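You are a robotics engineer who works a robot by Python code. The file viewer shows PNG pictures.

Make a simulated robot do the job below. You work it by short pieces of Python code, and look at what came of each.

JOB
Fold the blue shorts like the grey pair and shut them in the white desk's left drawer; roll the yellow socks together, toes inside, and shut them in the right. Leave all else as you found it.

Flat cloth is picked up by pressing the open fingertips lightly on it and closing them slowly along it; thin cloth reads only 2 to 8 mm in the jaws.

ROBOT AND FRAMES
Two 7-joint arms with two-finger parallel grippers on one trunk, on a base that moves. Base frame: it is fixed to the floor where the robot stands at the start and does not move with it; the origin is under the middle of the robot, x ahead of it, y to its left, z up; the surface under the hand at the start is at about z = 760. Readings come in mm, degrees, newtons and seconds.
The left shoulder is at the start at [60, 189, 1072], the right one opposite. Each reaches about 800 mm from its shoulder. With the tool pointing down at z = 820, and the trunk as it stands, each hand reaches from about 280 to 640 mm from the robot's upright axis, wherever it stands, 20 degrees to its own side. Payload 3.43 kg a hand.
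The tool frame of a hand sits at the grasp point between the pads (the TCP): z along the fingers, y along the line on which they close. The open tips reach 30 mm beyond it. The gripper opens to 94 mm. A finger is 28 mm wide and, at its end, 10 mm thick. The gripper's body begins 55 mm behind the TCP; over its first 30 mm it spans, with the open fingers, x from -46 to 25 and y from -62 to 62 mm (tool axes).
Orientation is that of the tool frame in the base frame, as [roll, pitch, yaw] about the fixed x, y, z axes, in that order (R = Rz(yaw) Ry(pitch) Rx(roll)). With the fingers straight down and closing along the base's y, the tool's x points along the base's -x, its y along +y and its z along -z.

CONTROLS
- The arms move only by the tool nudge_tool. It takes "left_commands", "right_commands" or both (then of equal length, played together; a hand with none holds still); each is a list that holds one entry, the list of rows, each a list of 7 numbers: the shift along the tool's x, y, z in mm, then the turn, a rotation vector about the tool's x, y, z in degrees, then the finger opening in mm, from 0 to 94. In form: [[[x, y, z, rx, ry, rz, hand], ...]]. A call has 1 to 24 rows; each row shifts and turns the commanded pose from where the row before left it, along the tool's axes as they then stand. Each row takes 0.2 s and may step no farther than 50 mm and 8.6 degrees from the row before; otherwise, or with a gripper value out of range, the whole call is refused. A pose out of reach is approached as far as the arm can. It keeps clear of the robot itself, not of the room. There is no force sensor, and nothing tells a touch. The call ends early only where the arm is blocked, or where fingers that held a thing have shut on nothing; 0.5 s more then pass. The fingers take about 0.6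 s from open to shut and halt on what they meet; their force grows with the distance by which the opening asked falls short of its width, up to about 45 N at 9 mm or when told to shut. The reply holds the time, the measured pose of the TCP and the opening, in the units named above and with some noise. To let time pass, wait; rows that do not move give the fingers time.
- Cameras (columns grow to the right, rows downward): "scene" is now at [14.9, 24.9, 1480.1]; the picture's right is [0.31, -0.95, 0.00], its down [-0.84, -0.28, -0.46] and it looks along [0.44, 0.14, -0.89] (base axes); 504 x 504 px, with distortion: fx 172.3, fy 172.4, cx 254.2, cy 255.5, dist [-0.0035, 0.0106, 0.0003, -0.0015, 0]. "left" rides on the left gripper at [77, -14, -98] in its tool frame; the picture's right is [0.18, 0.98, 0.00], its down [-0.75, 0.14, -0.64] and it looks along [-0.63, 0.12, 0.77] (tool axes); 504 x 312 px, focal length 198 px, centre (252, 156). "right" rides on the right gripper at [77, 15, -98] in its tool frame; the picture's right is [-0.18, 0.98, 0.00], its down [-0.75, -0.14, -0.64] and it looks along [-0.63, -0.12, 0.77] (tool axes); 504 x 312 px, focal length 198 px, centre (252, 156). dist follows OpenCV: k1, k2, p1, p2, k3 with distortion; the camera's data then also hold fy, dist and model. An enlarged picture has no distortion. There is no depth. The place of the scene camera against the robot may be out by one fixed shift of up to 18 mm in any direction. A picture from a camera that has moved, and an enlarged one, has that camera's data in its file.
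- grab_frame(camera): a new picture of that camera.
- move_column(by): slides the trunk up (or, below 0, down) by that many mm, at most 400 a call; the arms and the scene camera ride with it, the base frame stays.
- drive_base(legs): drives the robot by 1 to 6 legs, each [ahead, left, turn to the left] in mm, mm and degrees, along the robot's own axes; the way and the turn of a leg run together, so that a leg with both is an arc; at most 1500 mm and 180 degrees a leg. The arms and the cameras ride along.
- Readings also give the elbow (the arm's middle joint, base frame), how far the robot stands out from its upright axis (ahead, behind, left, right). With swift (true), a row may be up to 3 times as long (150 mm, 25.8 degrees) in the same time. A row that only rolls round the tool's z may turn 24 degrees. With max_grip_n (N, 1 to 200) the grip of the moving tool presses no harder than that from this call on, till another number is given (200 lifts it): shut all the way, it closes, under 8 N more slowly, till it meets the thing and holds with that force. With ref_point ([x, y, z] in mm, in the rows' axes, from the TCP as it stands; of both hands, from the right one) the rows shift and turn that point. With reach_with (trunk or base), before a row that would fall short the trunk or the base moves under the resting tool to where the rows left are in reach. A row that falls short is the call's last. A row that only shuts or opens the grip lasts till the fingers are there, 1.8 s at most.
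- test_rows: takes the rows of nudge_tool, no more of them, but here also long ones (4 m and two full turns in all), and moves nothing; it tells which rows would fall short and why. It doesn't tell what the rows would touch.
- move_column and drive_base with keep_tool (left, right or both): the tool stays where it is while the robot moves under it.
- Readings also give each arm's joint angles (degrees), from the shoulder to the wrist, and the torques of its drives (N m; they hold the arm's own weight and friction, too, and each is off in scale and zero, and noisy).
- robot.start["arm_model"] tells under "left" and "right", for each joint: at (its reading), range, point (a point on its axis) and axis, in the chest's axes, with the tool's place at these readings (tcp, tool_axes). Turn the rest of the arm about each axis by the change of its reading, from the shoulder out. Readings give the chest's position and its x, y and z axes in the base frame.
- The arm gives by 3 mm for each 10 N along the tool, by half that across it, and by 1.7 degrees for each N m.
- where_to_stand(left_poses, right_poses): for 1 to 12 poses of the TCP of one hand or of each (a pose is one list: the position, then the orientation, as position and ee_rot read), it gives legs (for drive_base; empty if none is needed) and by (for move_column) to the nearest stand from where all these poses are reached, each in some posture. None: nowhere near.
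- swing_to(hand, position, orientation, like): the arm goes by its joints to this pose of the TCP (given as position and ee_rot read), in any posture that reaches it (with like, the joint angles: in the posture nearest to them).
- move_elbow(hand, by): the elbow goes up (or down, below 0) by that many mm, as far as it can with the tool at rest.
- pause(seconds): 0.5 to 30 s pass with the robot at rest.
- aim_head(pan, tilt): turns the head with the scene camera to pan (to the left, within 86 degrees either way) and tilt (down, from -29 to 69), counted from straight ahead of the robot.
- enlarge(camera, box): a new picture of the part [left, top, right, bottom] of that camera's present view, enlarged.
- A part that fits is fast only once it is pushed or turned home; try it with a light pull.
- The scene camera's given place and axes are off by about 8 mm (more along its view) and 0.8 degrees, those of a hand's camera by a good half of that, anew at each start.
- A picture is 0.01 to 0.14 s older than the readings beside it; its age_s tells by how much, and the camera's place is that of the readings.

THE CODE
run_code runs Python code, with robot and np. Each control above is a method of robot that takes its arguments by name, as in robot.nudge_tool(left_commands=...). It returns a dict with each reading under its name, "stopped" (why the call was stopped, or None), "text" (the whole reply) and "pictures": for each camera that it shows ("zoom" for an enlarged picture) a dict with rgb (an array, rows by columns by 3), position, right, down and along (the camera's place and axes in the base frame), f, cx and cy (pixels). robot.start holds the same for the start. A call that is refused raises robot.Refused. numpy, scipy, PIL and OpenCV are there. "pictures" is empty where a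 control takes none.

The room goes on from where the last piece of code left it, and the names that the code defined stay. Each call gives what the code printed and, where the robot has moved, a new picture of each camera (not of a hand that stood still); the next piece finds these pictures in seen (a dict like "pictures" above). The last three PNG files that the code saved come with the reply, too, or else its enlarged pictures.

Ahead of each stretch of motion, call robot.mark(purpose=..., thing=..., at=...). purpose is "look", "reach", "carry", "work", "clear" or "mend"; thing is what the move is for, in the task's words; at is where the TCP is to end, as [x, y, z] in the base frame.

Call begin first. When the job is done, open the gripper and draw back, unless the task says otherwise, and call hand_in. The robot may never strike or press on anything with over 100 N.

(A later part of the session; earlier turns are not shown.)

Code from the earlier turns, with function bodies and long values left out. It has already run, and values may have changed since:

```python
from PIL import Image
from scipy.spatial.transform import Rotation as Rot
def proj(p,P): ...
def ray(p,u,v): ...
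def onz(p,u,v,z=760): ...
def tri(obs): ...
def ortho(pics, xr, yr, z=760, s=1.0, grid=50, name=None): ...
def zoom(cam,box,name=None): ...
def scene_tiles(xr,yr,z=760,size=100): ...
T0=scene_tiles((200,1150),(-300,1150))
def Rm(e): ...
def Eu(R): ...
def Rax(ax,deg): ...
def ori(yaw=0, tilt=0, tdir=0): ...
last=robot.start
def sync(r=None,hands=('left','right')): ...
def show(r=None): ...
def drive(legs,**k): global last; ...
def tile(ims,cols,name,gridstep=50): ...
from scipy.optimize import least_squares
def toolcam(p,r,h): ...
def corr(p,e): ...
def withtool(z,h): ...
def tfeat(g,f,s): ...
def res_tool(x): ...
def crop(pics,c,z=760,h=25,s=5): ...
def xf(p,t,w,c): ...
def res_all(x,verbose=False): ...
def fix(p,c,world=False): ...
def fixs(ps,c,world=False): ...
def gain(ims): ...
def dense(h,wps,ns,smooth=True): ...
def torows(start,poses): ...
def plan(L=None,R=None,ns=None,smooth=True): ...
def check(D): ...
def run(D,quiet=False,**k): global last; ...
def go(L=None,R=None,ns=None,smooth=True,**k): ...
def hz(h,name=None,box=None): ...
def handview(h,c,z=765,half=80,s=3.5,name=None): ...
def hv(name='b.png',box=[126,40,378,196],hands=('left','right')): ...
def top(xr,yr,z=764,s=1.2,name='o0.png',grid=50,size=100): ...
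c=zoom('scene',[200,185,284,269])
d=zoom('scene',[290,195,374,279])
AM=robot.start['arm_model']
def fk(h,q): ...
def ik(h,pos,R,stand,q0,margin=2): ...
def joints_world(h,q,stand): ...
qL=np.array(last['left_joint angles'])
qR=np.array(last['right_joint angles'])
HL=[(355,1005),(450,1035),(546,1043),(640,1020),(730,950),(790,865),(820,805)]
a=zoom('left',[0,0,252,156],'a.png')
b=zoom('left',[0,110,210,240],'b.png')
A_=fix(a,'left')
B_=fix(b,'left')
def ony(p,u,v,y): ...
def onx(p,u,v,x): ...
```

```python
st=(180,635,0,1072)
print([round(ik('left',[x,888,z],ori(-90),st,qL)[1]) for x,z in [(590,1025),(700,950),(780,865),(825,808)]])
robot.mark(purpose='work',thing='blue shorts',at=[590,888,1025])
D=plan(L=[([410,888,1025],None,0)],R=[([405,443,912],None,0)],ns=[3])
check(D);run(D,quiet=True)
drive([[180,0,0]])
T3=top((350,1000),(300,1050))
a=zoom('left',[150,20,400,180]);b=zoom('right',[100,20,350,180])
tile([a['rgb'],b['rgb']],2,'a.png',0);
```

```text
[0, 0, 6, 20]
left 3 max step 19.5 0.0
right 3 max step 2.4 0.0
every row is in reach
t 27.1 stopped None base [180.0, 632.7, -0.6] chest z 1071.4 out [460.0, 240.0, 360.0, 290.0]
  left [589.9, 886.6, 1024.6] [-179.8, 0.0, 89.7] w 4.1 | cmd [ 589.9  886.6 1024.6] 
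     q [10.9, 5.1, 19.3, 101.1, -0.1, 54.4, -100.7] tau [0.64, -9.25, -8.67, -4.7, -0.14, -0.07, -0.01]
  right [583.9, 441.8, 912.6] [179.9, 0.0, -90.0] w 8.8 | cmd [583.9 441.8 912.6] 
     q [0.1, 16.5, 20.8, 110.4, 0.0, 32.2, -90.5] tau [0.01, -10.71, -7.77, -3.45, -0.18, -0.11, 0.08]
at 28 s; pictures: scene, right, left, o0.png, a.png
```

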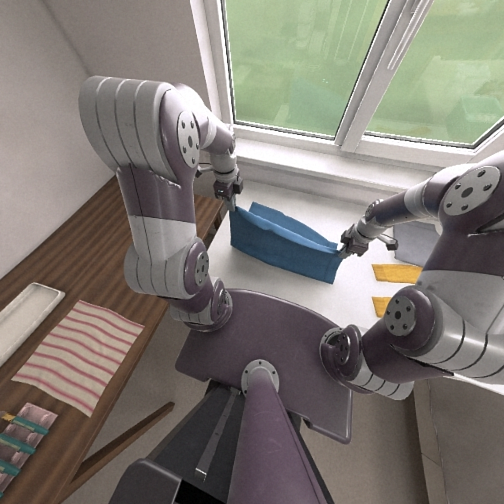

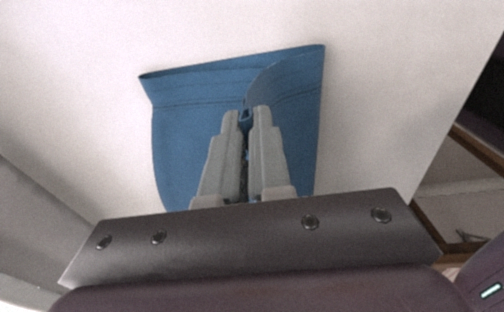

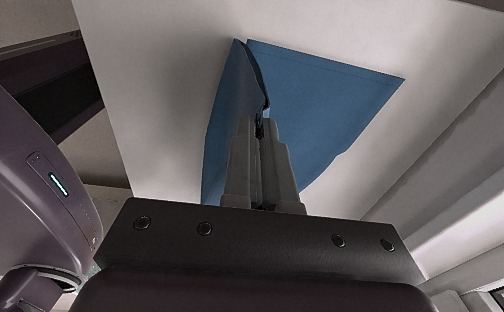

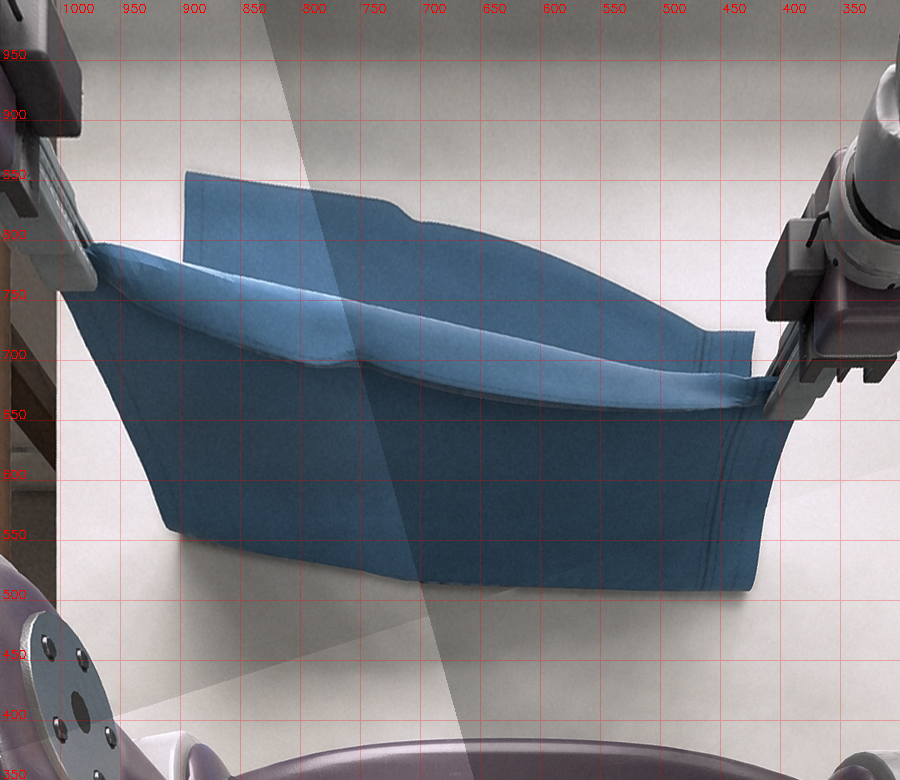

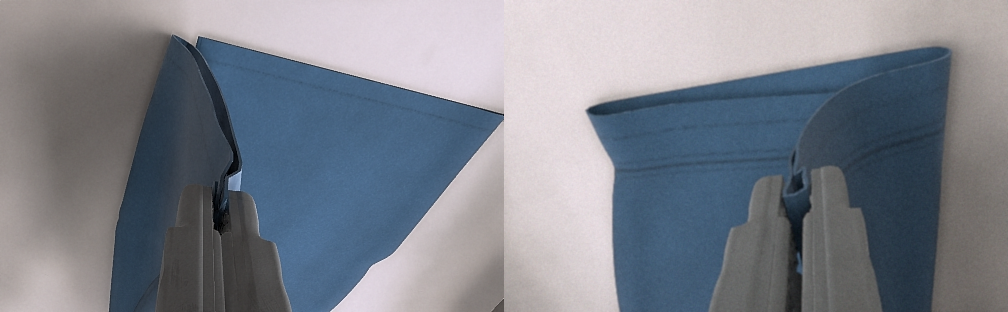

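```python
Gs=[zoom('scene',[380,205,464,289],'g0.png')]
robot.mark(purpose='work',thing='blue shorts',at=[822,880,812])
D=plan(L=[([700,884,955],ori(-90),0),([785,881,865],None,0),([822,879,812],None,0)],R=[([622,442,888],ori(90),0),([657,442,848],None,0),([674,442,814],None,0)],ns=[4,4,3])
check(D)
```

```text
left 11 max step 33.8 0.1
right 11 max step 13.8 0.0
left hand would fall short: row 8, 10 (row 8: joint 3, 6 at its end (1 is at the shoulder); short by 10.0 mm and 1.0 degrees; no clear posture reaches the last pose from here; it does with the base 100.0 mm ahead and 0.0 to the left; it does with the tool turned by [11.0, -11.0, 0.0] degrees about the base axes; with reach_with the robot looks for a place from which the rows are in reach)
at 29 s; pictures: scene, g0.png
```

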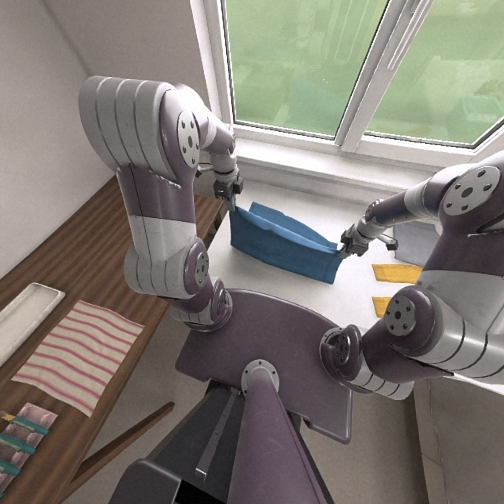

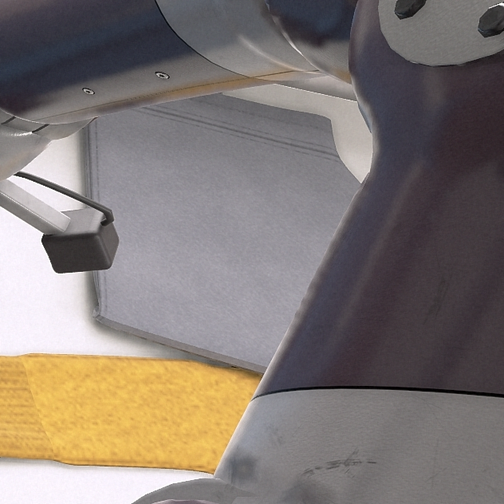

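```python
go(L=[([645,884,950],ori(-90),0)],R=[([570,442,860],ori(90),0)],ns=[4],quiet=True)
drive([[80,0,0]])
D=plan(L=[([785,881,868],ori(-90),0),([820,879,816],None,0)],R=[([664,442,838],ori(90),0),([673,442,816],None,0)],ns=[4,3])
check(D);run(D)
T3=top((450,950),(350,1000),s=1.6,z=768)
hv();
```

```text
t 31.6 stopped None base [257.8, 630.5, -0.2] chest z 1071.6 out [510.0, 260.0, 360.0, 290.0]
  left [722.6, 883.6, 951.4] [180.0, 0.0, 89.7] w 4.4 | cmd [722.6 883.6 951.4] 
     q [9.1, 19.5, 22.1, 91.8, 0.0, 46.6, -99.0] tau [-0.14, -10.78, -10.1, -4.84, -0.16, 0.04, 0.04]
  right [648.3, 441.7, 861.0] [-179.9, 0.1, -90.0] w 8.8 | cmd [648.3 441.7 861. ] 
     q [0.1, 20.6, 26.0, 111.5, 0.3, 21.9, -90.8] tau [-0.01, -9.93, -8.03, -3.41, -0.11, 0.03, 0.02]
left 7 max step 28.3 0.1
right 7 max step 8.3 0.0
every row is in reach
t 33.6 stopped None base [257.8, 630.5, -0.2] chest z 1071.5 out [600.0, 260.0, 350.0, 290.0]
  left [820.5, 878.9, 815.5] [-179.8, 0.1, 89.7] w 4.4 | cmd [820. 879. 816.] 
     q [6.9, 51.8, 18.7, 64.9, 0.1, 44.7, -96.9] tau [0.65, -16.13, -10.5, -4.3, -0.26, -0.27, 0.07]
  right [674.0, 442.1, 815.9] [-180.0, 0.1, -90.0] w 8.8 | cmd [673. 442. 816.] 
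     q [0.1, 30.0, 27.2, 103.8, 0.5, 18.9, -91.0] tau [-0.13, -11.11, -7.39, -2.85, -0.12, 0.01, 0.08]
at 34 s; pictures: scene, right, left, o0.png, b.png
```

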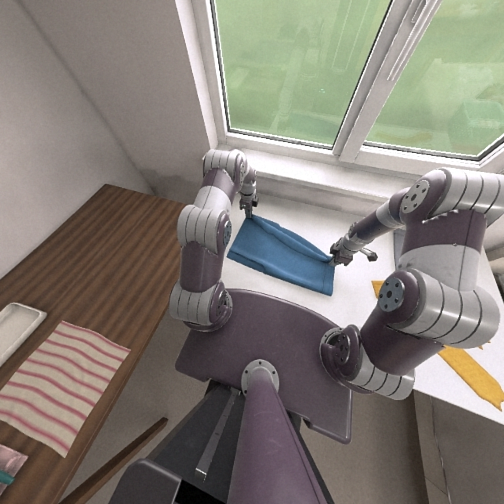

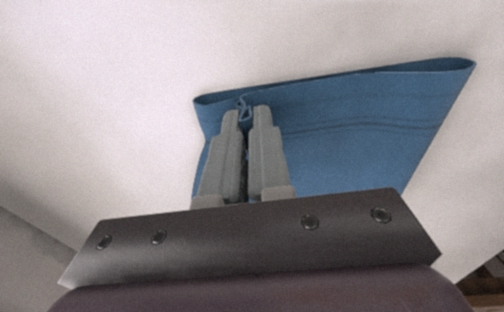

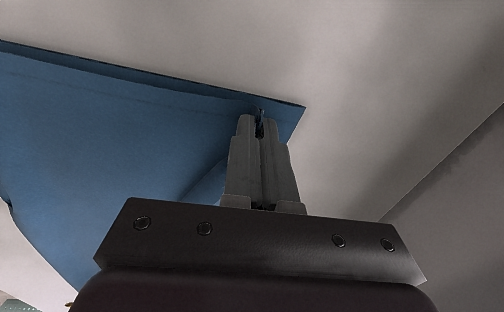

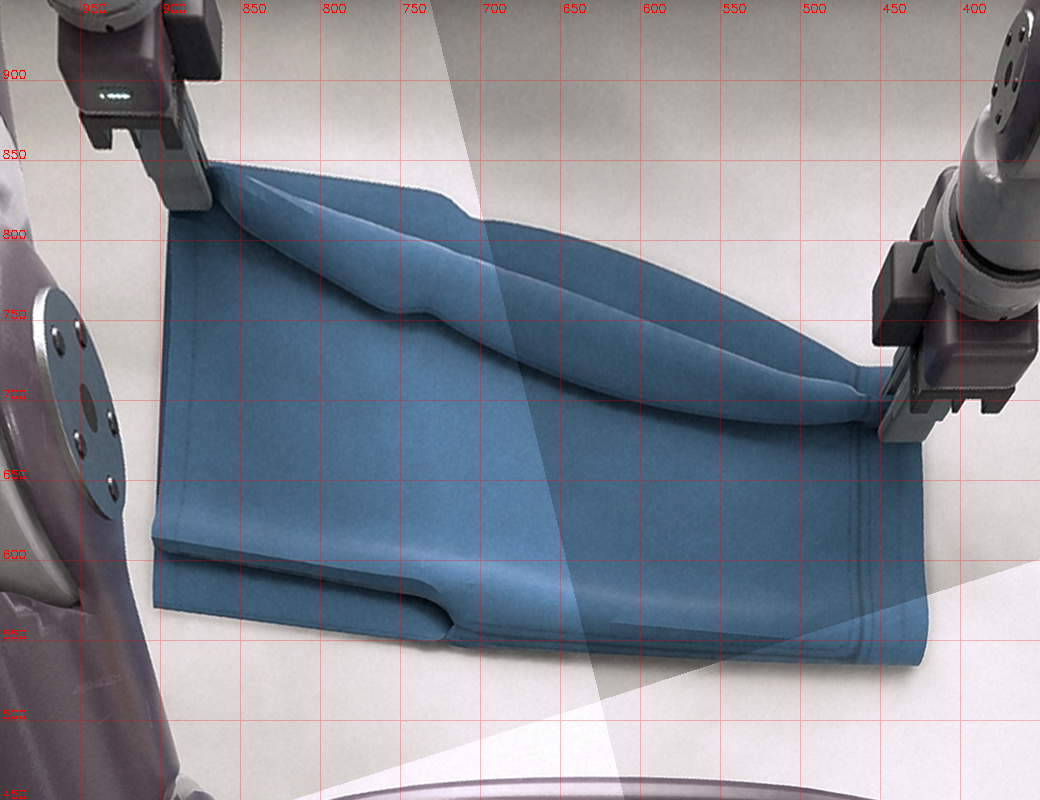

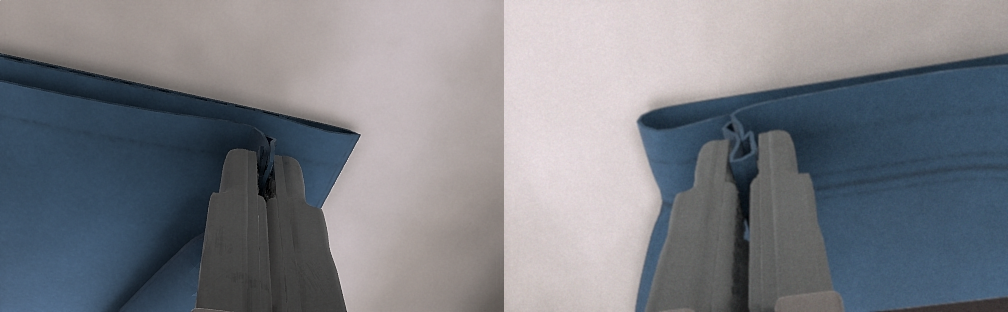

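```python
go(L=[([798,881,808],None,0)],R=[([667,442,808],None,0)],ns=[3],quiet=True)
T3=top((450,950),(350,1000),s=1.4,z=768,name='o0.png')
robot.mark(purpose='clear',thing='blue shorts',at=[815,881,850])
go(L=[([803,881,813],None,45),([825,881,850],None,70)],R=[([672,442,813],None,45),([694,442,850],None,70)],ns=[3,3])
T3=top((450,950),(350,1000),s=1.4,z=768,name='o1.png')
hv();
```

```text
t 41.1 stopped None base [257.8, 630.5, -0.2] chest z 1071.4 out [610.0, 260.0, 360.0, 290.0]
  left [826.0, 880.8, 849.6] [-179.9, 0.0, 90.0] w 69.7 | cmd [825. 881. 850.] 
     q [7.1, 49.2, 17.1, 64.9, 0.0, 48.8, -96.7] tau [-0.35, -15.45, -10.45, -4.25, -0.04, 0.02, 0.04]
  right [694.9, 442.4, 849.7] [179.7, 0.0, -90.0] w 70.0 | cmd [694. 442. 850.] 
     q [-0.1, 28.5, 23.4, 101.3, 0.0, 26.9, -90.3] tau [0.04, -11.5, -8.23, -3.54, 0.07, -0.08, 0.03]
at 42 s; pictures: scene, right, left, o0.png, o1.png, b.png
```

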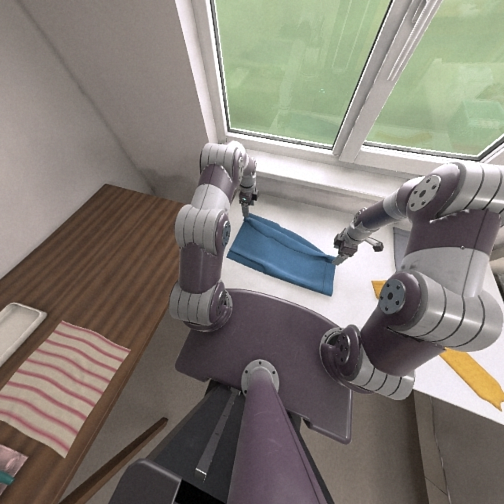

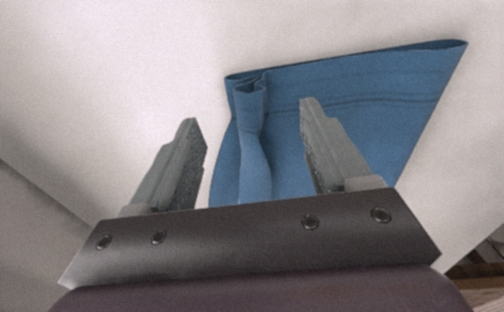

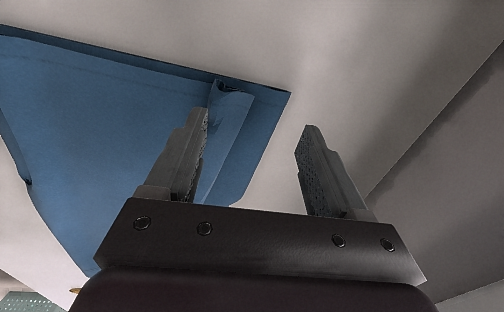

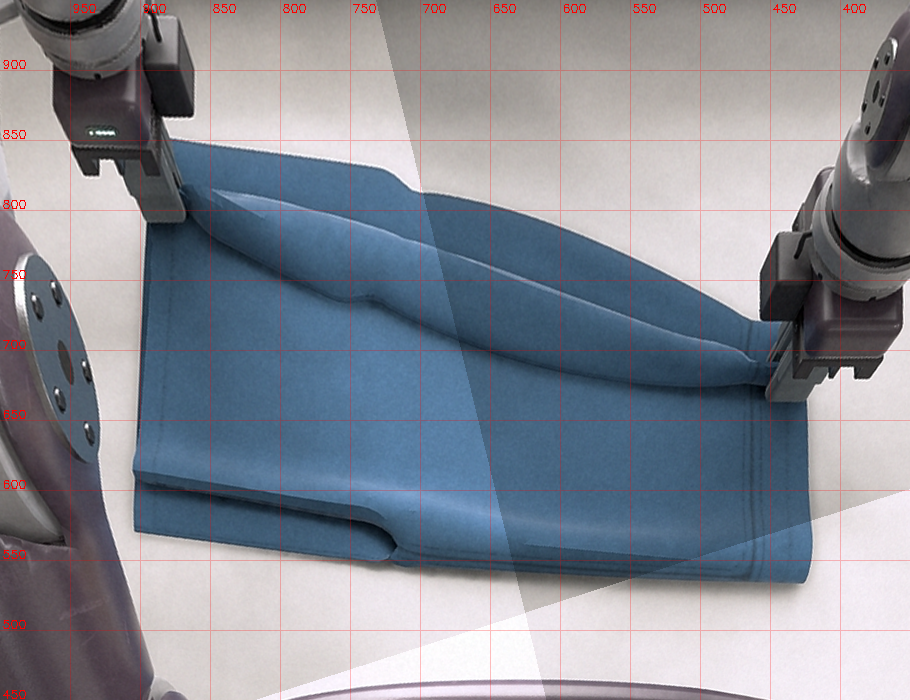

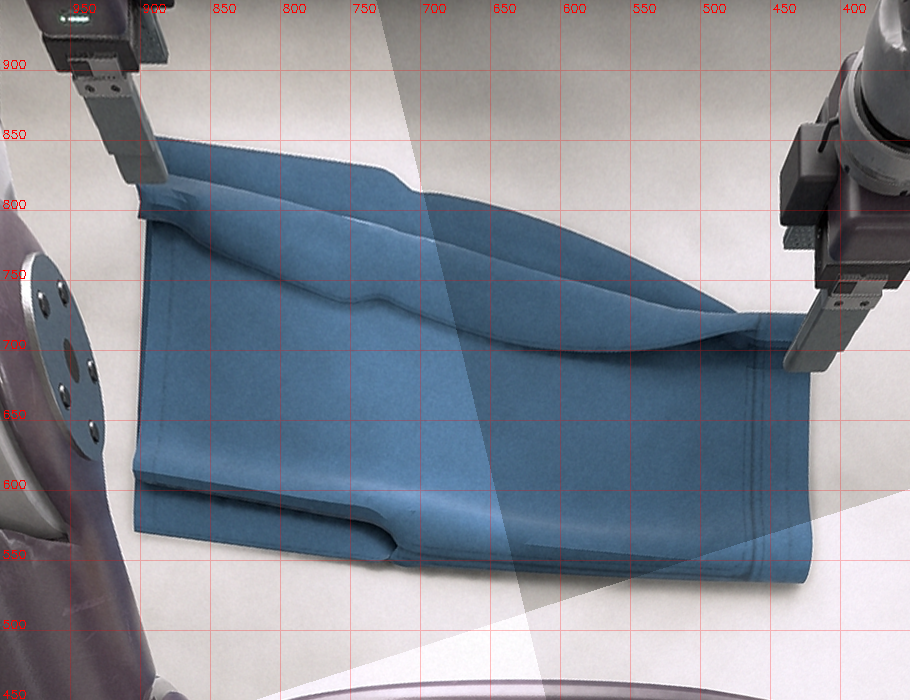

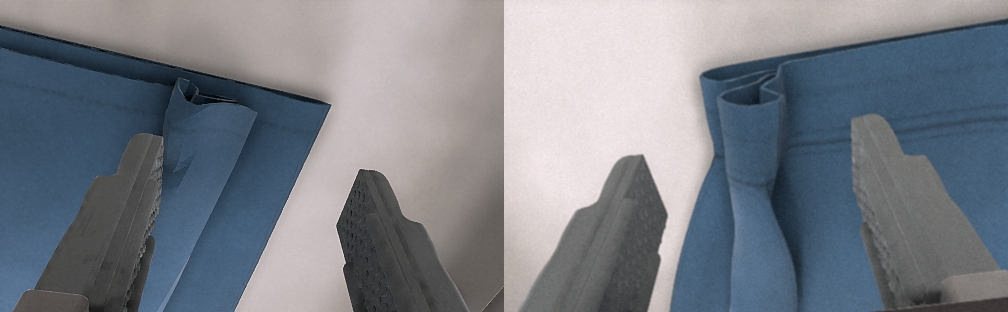

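```python
a=zoom('left',[190,60,290,122]);b=zoom('right',[200,55,300,117])
a2=zoom('left',[100,50,340,200]);b2=zoom('right',[150,50,390,200])
tile([a['rgb'],b['rgb'],a2['rgb'],b2['rgb']],2,'a.png');
c=zoom('scene',[220,195,304,279]);d=zoom('scene',[270,215,354,299])
tile([c['rgb'],d['rgb']],2,'b.png');
```

```text
at 42 s; pictures: a.png, b.png
```

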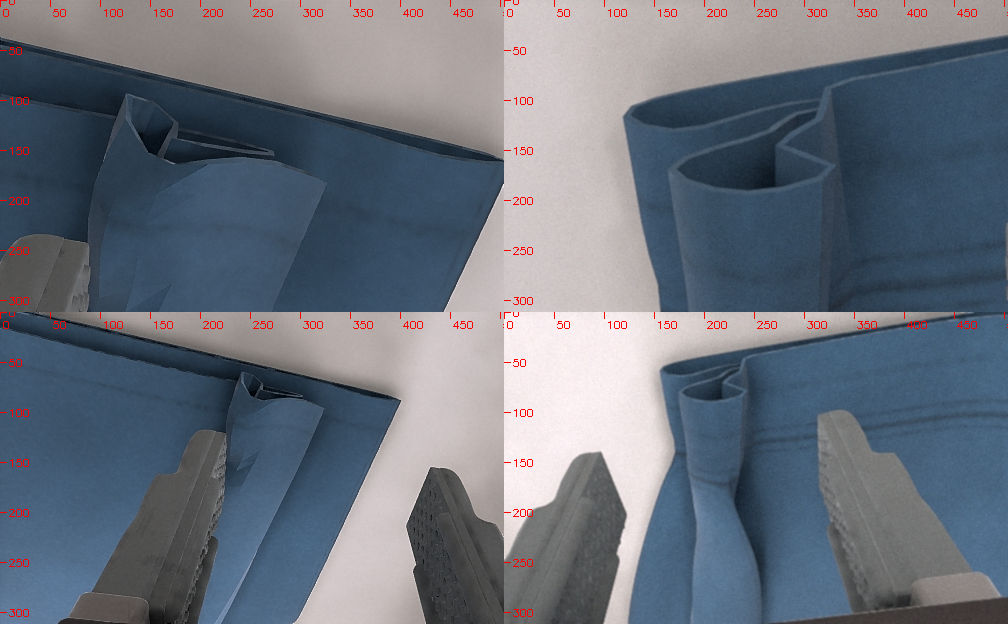

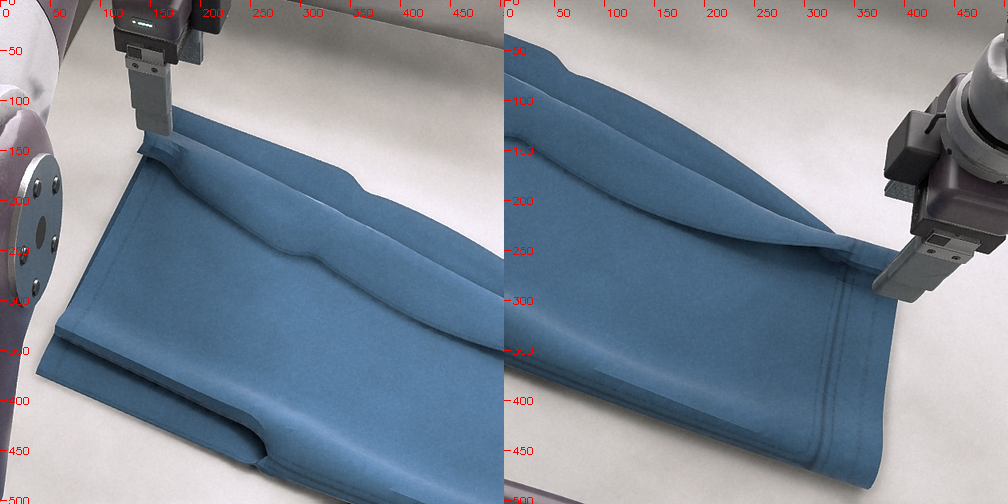

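```python
robot.mark(purpose='mend',thing='blue shorts',at=[830,770,840])
D=plan(L=[([730,805,845],None,20),([712,795,806],None,20),([800,775,805],None,20),([835,768,845],None,20)],
       R=[([660,570,845],None,20),([660,590,806],None,20),([745,568,805],None,20),([778,560,845],None,20)],ns=[5,3,5,3])
check(D);run(D)
T3=top((450,950),(350,1000),s=1.4,z=770,name='o1.png')
hv(box=[60,0,444,238]);
```

```text
left 16 max step 33.6 0.0
right 16 max step 37.2 0.0
every row is in reach
t 45.2 stopped None base [257.8, 630.5, -0.2] chest z 1071.4 out [620.0, 260.0, 260.0, 270.0]
  left [836.1, 768.1, 844.7] [-179.9, 0.0, 90.0] w 19.7 | cmd [835. 768. 845.] 
     q [-5.6, 51.8, 16.1, 61.8, 0.0, 50.2, -83.9] tau [0.02, -15.46, -10.01, -4.46, 0.0, -0.02, -0.03]
  right [778.4, 560.3, 844.5] [179.9, -0.1, -90.1] w 20.1 | cmd [778. 560. 845.] 
     q [-14.6, 45.1, 15.5, 78.2, -0.1, 41.2, -75.5] tau [-0.54, -14.48, -9.87, -4.73, -0.09, 0.01, 0.06]
at 45 s; pictures: scene, right, left, o1.png, b.png
```

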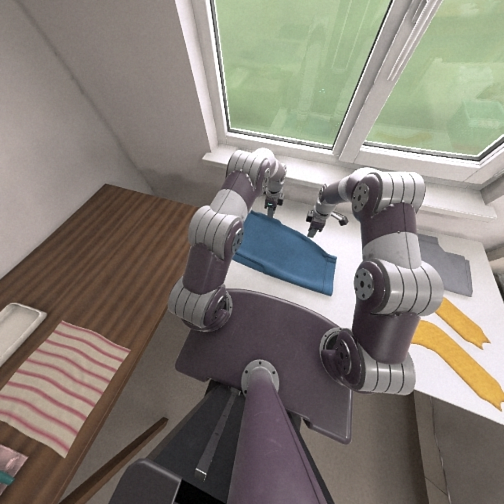

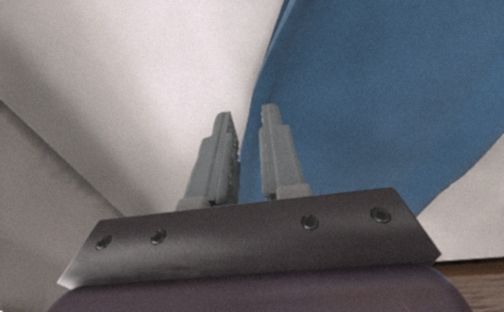

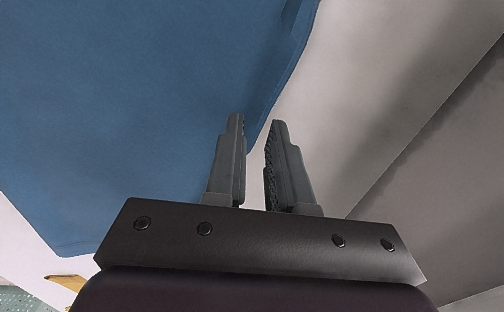

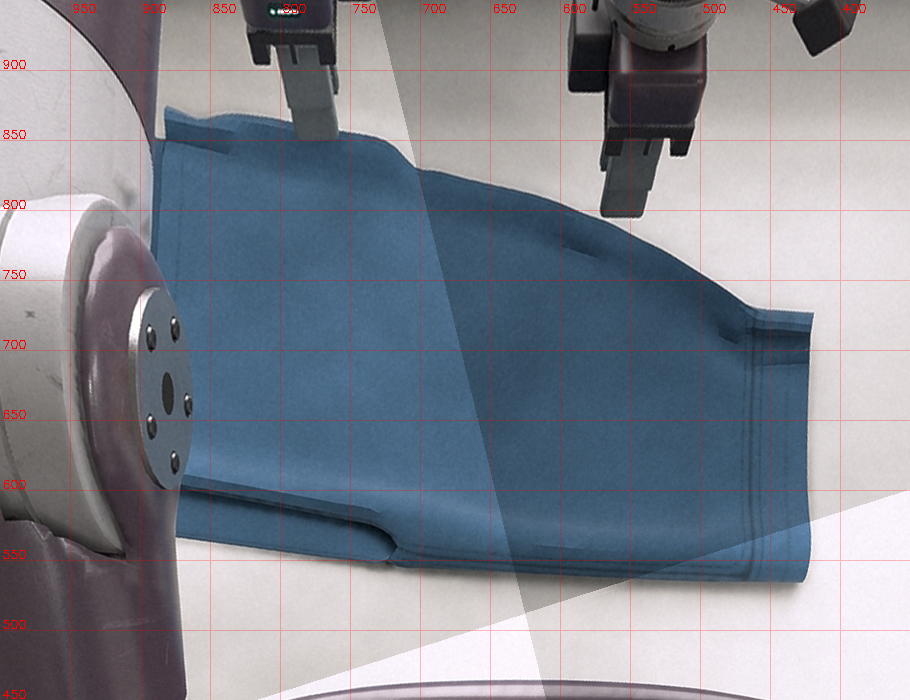

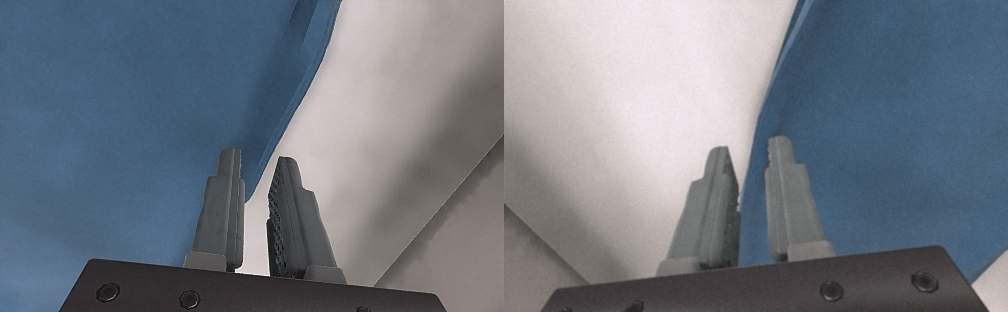

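```python
c=zoom('scene',[220,185,304,269]);d=zoom('scene',[280,220,364,304])
g2=zoom('scene',[400,225,484,309])
g0=[t for t in T0[1:] if (lambda uv:(uv>5).all() and (uv<499).all())(proj(t,[850,20,770]))]
tile([c['rgb'],d['rgb'],g2['rgb']],3,'b.png');
ortho([fix(g2,'scene')],(650,1030),(-230,250),z=775,s=2,name='o1.png')
e=zoom('left',[200,0,400,124]);f=zoom('right',[200,0,400,124]);tile([e['rgb'],f['rgb']],2,'a.png');
```

```text
at 45 s; pictures: b.png, o1.png, a.png
```

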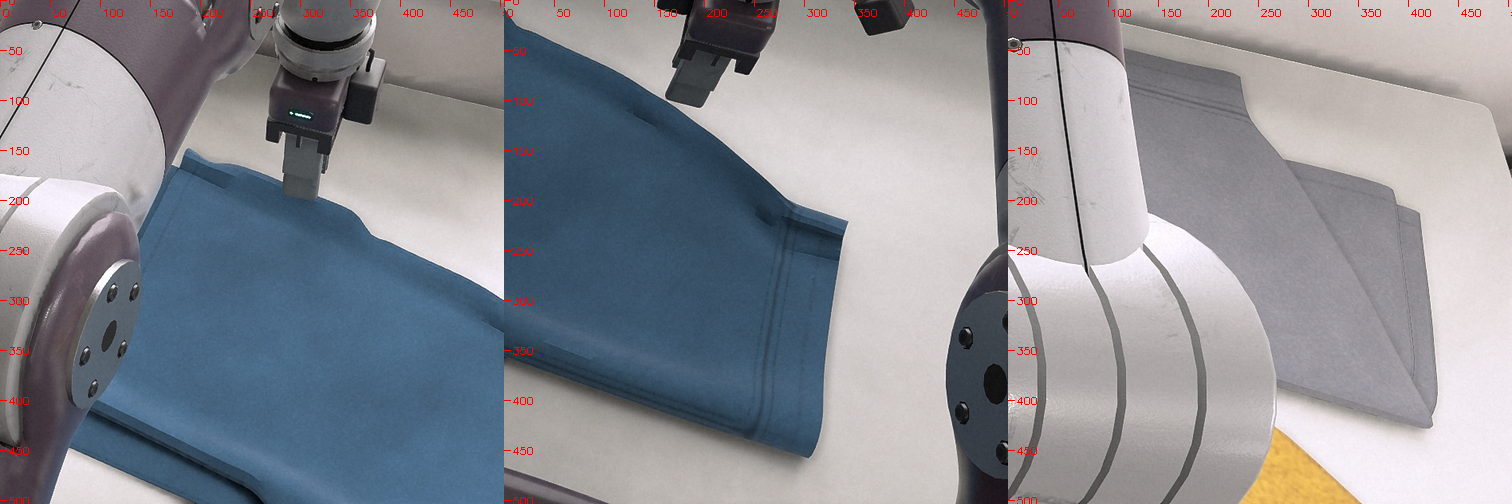

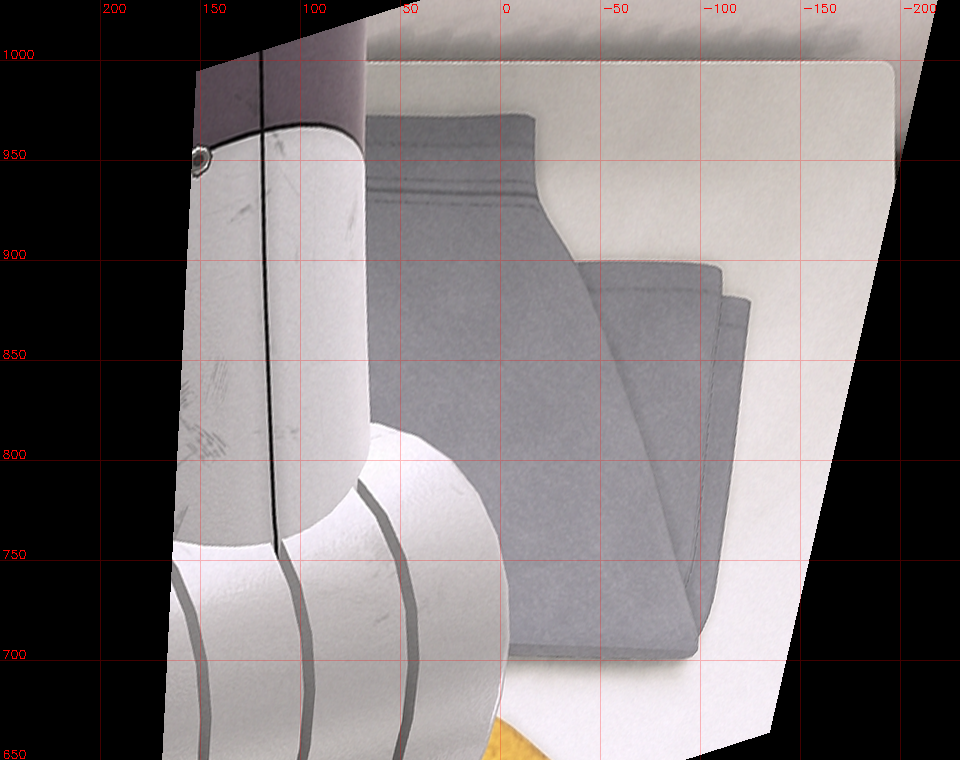

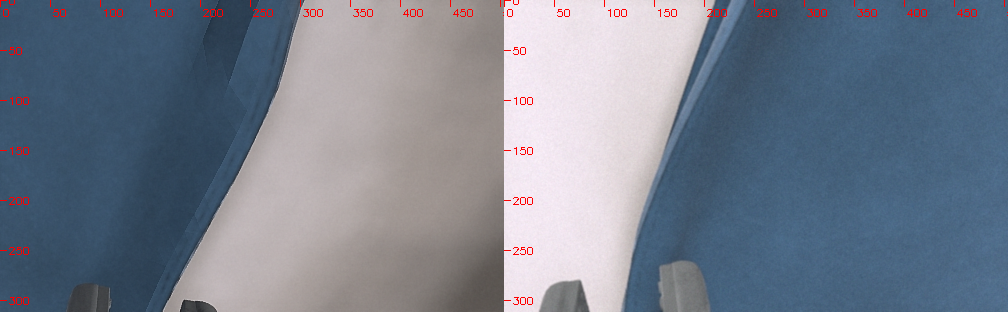

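```python
def segdist(a0,a1,b0,b1):
    t=np.linspace(0,1,12)[:,None];A=a0+(a1-a0)*t;B=b0+(b1-b0)*t
    return np.linalg.norm(A[:,None]-B[None],axis=2).min()
def both(st,pl,Rl,pr,Rr,ql,qr):
    ql,el=ik('left',pl,Rl,st,ql);qr,er=ik('right',pr,Rr,st,qr)
    A=joints_world('left',ql,st);B=joints_world('right',qr,st)
    d=min(segdist(A[i],A[i+1],B[j],B[j+1]) for i in range(1,7) for j in range(1,7))
    return ql,qr,round(el),round(er),round(d)
qL=np.array([10,20,30,110,0,20,-10.]);qR=np.array([-40,50,20,70,0,40,-130.])
for st in [(258,250,0,1072),(258,280,0,1072),(240,280,20,1072),(230,300,30,1072)]:
    for t in (8,22):
        a=both(st,[560,446,796],ori(0,t,90),[698,446,796],ori(180,t,90),qL,qR);print(st,t,a[2:],np.round(a[0]),np.round(a[1]))
print('top')
for cz in (1300,1350,1412):
  for st in [(258,250,0,cz),(230,300,30,cz)]:
    a=both(st,[560,446,1245],ori(0,15,90),[698,446,1245],ori(180,15,90),qL,qR);print(st,a[2:])
qR2=np.array([-20,30,20,90,0,40,-70.]);qL2=np.array([-20,30,20,90,0,40,-70.])
for xb in (100,150,200):
  for cz in (1300,1350,1412):
    st=(xb,650,0,cz);o=[]
    for x,z,t in [(625,1240,20),(520,1130,20),(410,1020,10),(530,920,-15),(640,815,-30)]:
        a=both(st,[x,760,z],ori(-90,t,0),[x,622,z],ori(90,t,0),qL2,qR2);o.append(a[2:4])
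    print(st,o)
```

```text
(258, 250, 0, 1072) 8 (0, 0, 109) [ -5.  -4.  73.  98. -31.  15.  35.] [ -43.   60.   15.   58.    9.   42. -143.]
(258, 250, 0, 1072) 22 (0, 0, 110) [-16.  -4.  78.  92. -48.  29.  61.] [ -39.   50.   30.   59.   34.   31. -168.]
(258, 280, 0, 1072) 8 (0, 0, 108) [-12.  -2.  71.  99. -29.  16.  41.] [ -41.   55.   19.   64.   10.   38. -147.]
(258, 280, 0, 1072) 22 (0, 0, 104) [-22.   1.  73.  93. -45.  29.  65.] [ -36.   40.   49.   48.   33.   34. -170.]
(240, 280, 20, 1072) 8 (0, 0, 123) [-30.  23.  44.  96. -24.  20.  33.] [ -21.   44.   27.   76.   13.   28. -150.]
(240, 280, 20, 1072) 22 (0, 0, 110) [-38.  23.  50.  88. -41.  33.  56.] [ -16.   21.   78.   39.   33.   34. -170.]
(230, 300, 30, 1072) 8 (0, 0, 129) [-41.  33.  33.  92. -19.  25.  29.] [  -8.   36.   34.   83.   16.   23. -157.]
(230, 300, 30, 1072) 22 (0, 6, 109) [-48.  34.  37.  85. -37.  37.  50.] [  -3.    9.   93.   35.   30.   36. -170.]
top
(258, 250, 0, 1300) (0, 11, 96)
(230, 300, 30, 1300) (10, 0, 114)
(258, 250, 0, 1350) (0, 0, 104)
(230, 300, 30, 1350) (0, 0, 111)
(258, 250, 0, 1412) (0, 0, 109)
(230, 300, 30, 1412) (0, 0, 120)
(100, 650, 0, 1300) [(0, 0), (0, 0), (0, 0), (0, 0), (69, 78)]
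(100, 650, 0, 1350) [(0, 0), (0, 0), (0, 0), (0, 0), (79, 88)]
(100, 650, 0, 1412) [(0, 0), (0, 0), (0, 0), (0, 0), (99, 108)]
(150, 650, 0, 1300) [(0, 0), (0, 0), (0, 0), (0, 0), (43, 52)]
(150, 650, 0, 1350) [(0, 0), (0, 0), (0, 0), (0, 0), (52, 61)]
(150, 650, 0, 1412) [(0, 0), (0, 0), (0, 0), (0, 0), (70, 80)]
(200, 650, 0, 1300) [(0, 0), (0, 0), (0, 0), (0, 0), (18, 27)]
(200, 650, 0, 1350) [(0, 0), (0, 0), (0, 0), (0, 0), (26, 36)]
(200, 650, 0, 1412) [(0, 0), (0, 0), (0, 0), (0, 0), (44, 54)]
at 45 s; pictures: none, as the robot has not moved
```

```python
def leg_to(x,y,h):
    x0,y0,h0=last['robot x, y, heading'];th=h-h0
    d=Rax([0,0,1],-(h0+th/2))[:2,:2]@np.array([x-x0,y-y0])
    k=1 if abs(th)<1e-3 else np.radians(th/2)/np.sin(np.radians(th/2))
    return [float(round(d[0]*k,1)),float(round(d[1]*k,1)),float(round(th,2))]
robot.mark(purpose='reach',thing='blue shorts',at=[560,446,830])
drive([leg_to(240,280,20)])
D=plan(L=[([561,448,835],ori(0,8,90),60)],R=[([697,445,835],ori(180,8,90),60)],ns=[10])
check(D)
```

```text
t 47.9 stopped None base [242.5, 285.6, 19.7] chest z 1071.7 out [620.0, 260.0, 260.0, 270.0]
  left [734.0, 610.0, 844.4] [-179.9, 0.0, 110.3] w 19.7 | cmd [734.  610.  844.4] 
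     q [-5.6, 51.7, 16.2, 61.9, 0.0, 50.1, -84.0] tau [-0.1, -15.77, -10.86, -4.52, -0.1, 0.1, 0.05]
  right [751.8, 395.2, 844.3] [179.9, -0.1, -69.9] w 20.1 | cmd [751.8 395.2 844.3] 
     q [-14.7, 45.1, 15.5, 78.3, -0.1, 41.1, -75.5] tau [-0.43, -15.54, -9.84, -4.27, -0.02, -0.03, 0.02]
left 10 max step 23.7 7.0
right 10 max step 7.5 7.0
every row is in reach
at 48 s; pictures: scene, right, left
```

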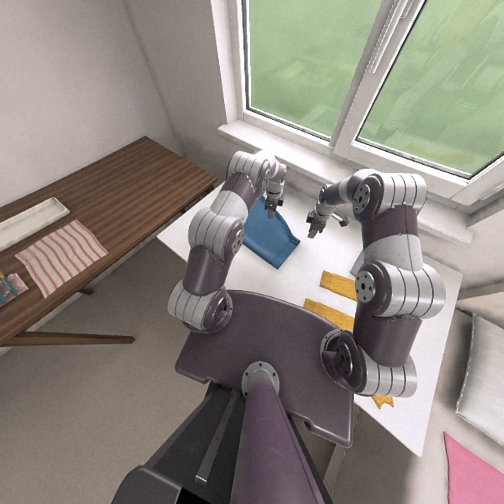

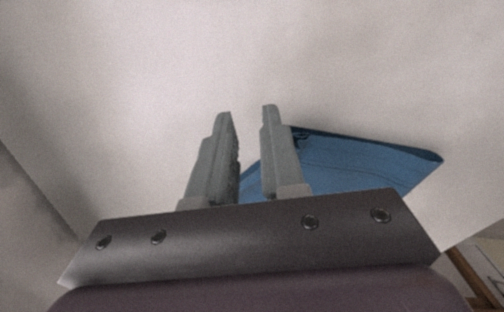

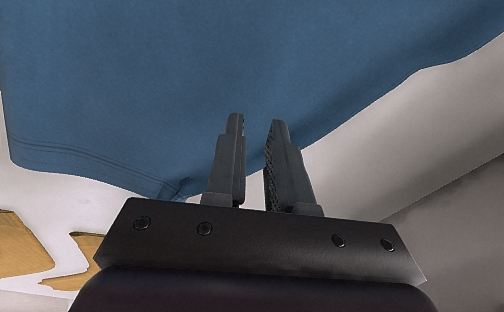

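```python
a=zoom('right',[280,100,370,156]);b=zoom('right',[370,125,460,181]);c=zoom('scene',[245,205,329,289])
tile([a['rgb'],b['rgb']],2,'a.png');Image.fromarray(c['rgb']).save('b.png')
ortho([fix(c,'scene')],(500,780),(380,560),z=770,s=3,grid=20,name='o1.png');
```

```text
at 48 s; pictures: a.png, b.png, o1.png
```

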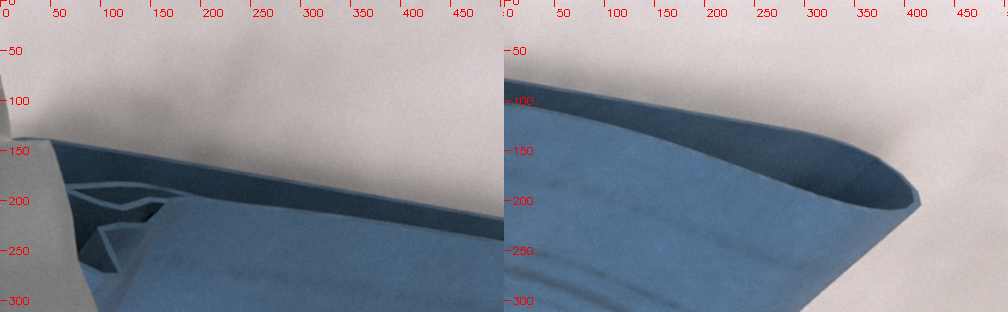

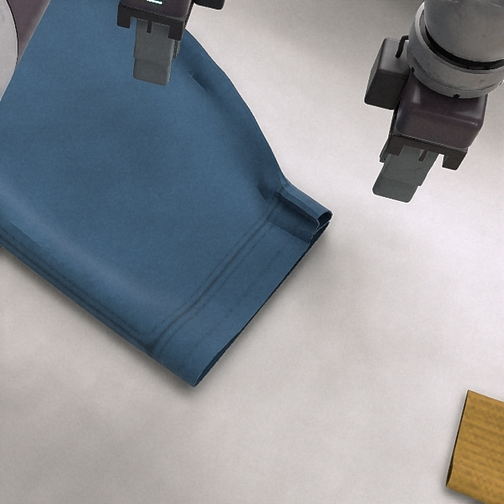

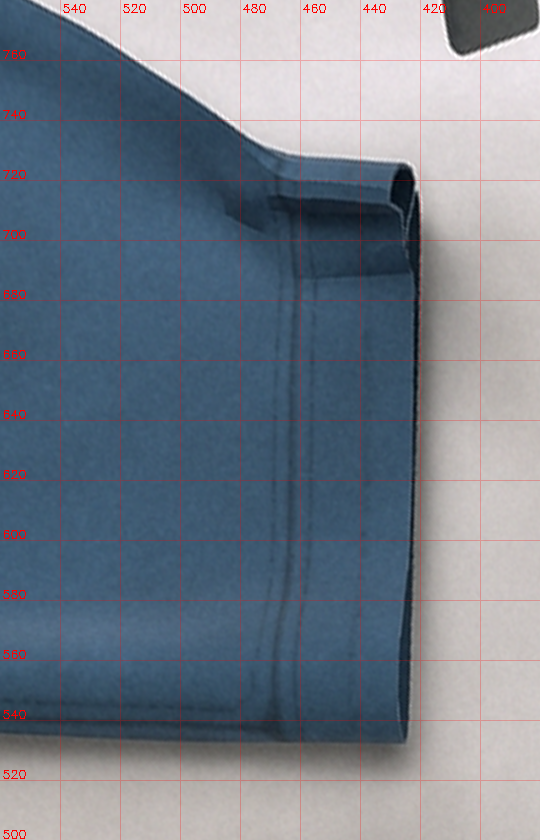

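```python
robot.mark(purpose='reach',thing='blue shorts',at=[556,445,792])
D=plan(L=[([548,445,835],ori(0,6,90),60),([548,445,812],None,60)],R=[([678,442,835],ori(180,6,90),60),([674,442,806],None,60)],ns=[10,2])
check(D)
```

```text
left 12 max step 43.9 7.0
right 12 max step 18.2 7.0
every row is in reach
at 48 s; pictures: scene
```

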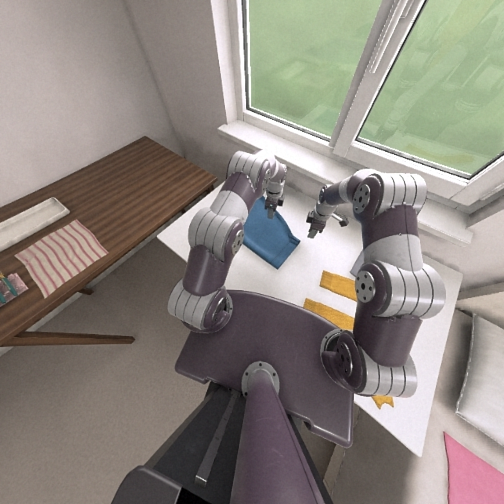

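```python
D=plan(L=[([600,545,843],ori(-35,3,90),40),([548,446,832],ori(0,6,90),60),([548,445,816],None,60)],
       R=[([735,415,843],ori(145,3,90),40),([682,441,835],ori(180,6,90),60),([677,442,810],None,60)],ns=[5,5,2])
check(D);run(D)
a,pa=handview('left',(560,445));b,pb=handview('right',(690,445))
tile([a,b],2,'a.png',0);tile([pa[1]['rgb'],pb[1]['rgb']],2,'b.png',0);
c=zoom('scene',[240,195,324,279],'c.png')
```

```text
left 12 max step 35.5 7.0
right 12 max step 15.7 7.0
every row is in reach
t 50.6 stopped None base [242.5, 285.6, 19.7] chest z 1071.7 out [560.0, 260.0, 280.0, 280.0]
  left [548.2, 445.4, 815.5] [174.1, -0.2, -179.9] w 59.5 | cmd [548. 445. 816.] 
     q [-30.5, 17.2, 44.9, 100.0, -17.4, 19.9, 27.3] tau [-0.13, -10.35, -8.06, -1.89, -0.07, 0.04, 0.04]
  right [676.9, 442.2, 809.5] [-174.2, -0.1, -0.3] w 60.2 | cmd [677. 442. 810.] 
     q [-23.2, 40.8, 23.5, 85.1, 9.3, 26.7, -144.8] tau [-0.56, -14.94, -9.25, -3.47, 0.12, -0.2, 0.02]
at 51 s; pictures: scene, right, left, a.png, b.png, c.png
```

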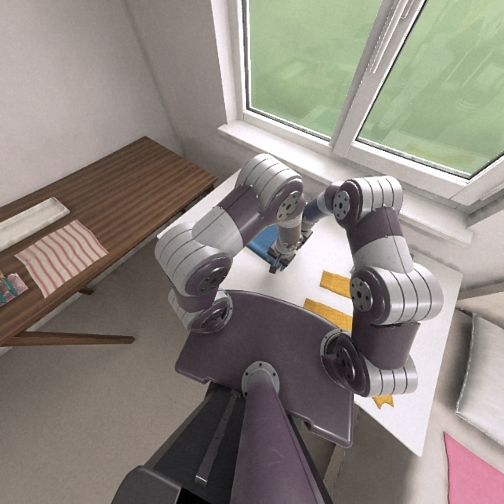

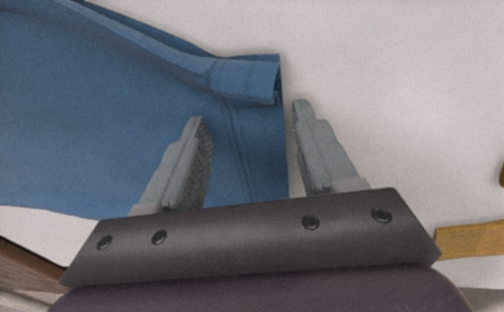

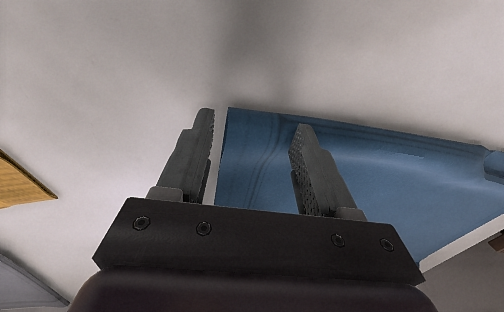

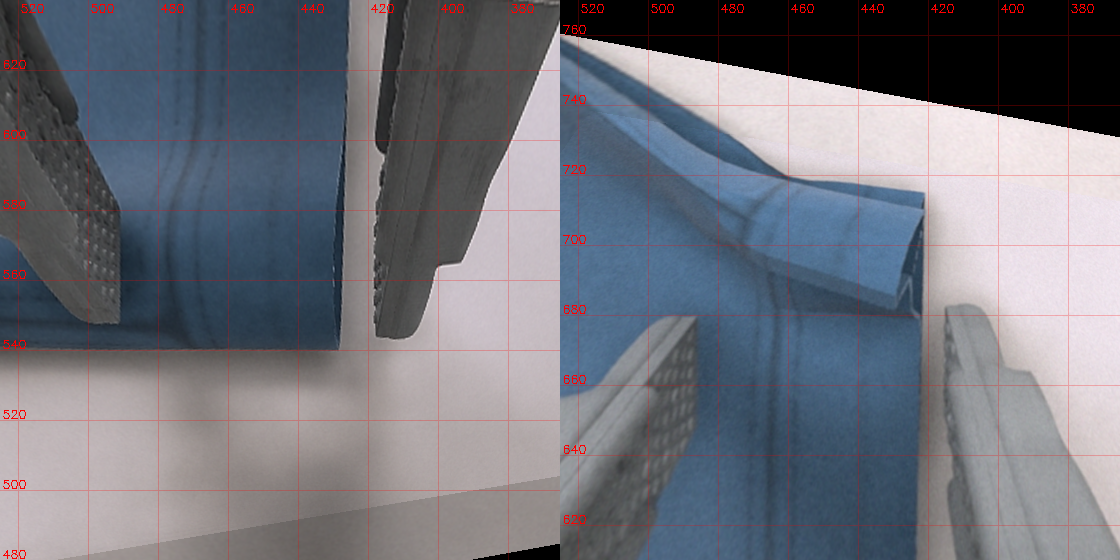

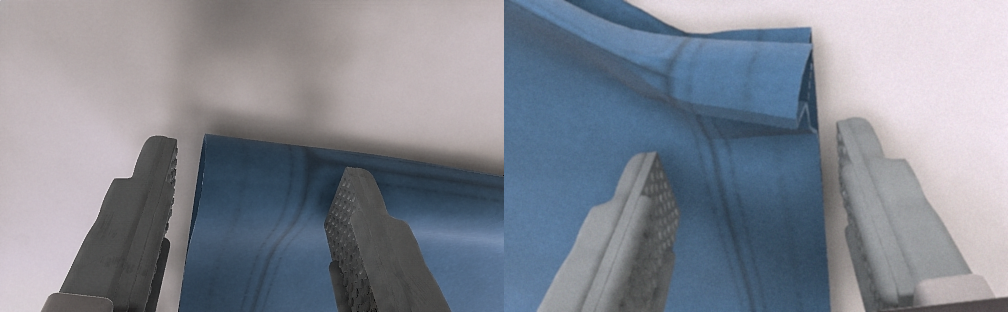

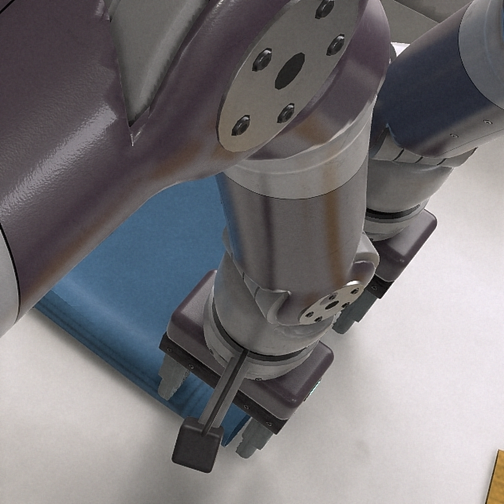

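```python
go(L=[([553,448,798],None,60),([553,448,791.5],None,60)],R=[([679,442,797],None,60),([679,442,791],None,60)],ns=[2,2])
hv('a.png');
```

```text
t 51.6 stopped None base [242.4, 285.6, 19.7] chest z 1072.2 out [560.0, 260.0, 280.0, 280.0]
  left [552.0, 448.2, 795.0] [174.2, 0.0, 180.0] w 59.5 | cmd [553.  448.  791.5] 
     q [-29.8, 20.9, 46.3, 96.8, -19.1, 17.8, 28.2] tau [0.1, -7.38, -6.43, -2.07, -0.11, -0.39, 0.1]
  right [679.2, 442.3, 794.6] [-174.2, -0.2, -0.3] w 59.8 | cmd [679. 442. 791.] 
     q [-23.0, 43.3, 23.9, 83.3, 9.4, 25.7, -145.2] tau [-0.38, -10.19, -6.29, -2.25, 0.06, -0.17, 0.13]
at 52 s; pictures: scene, right, left, a.png
```

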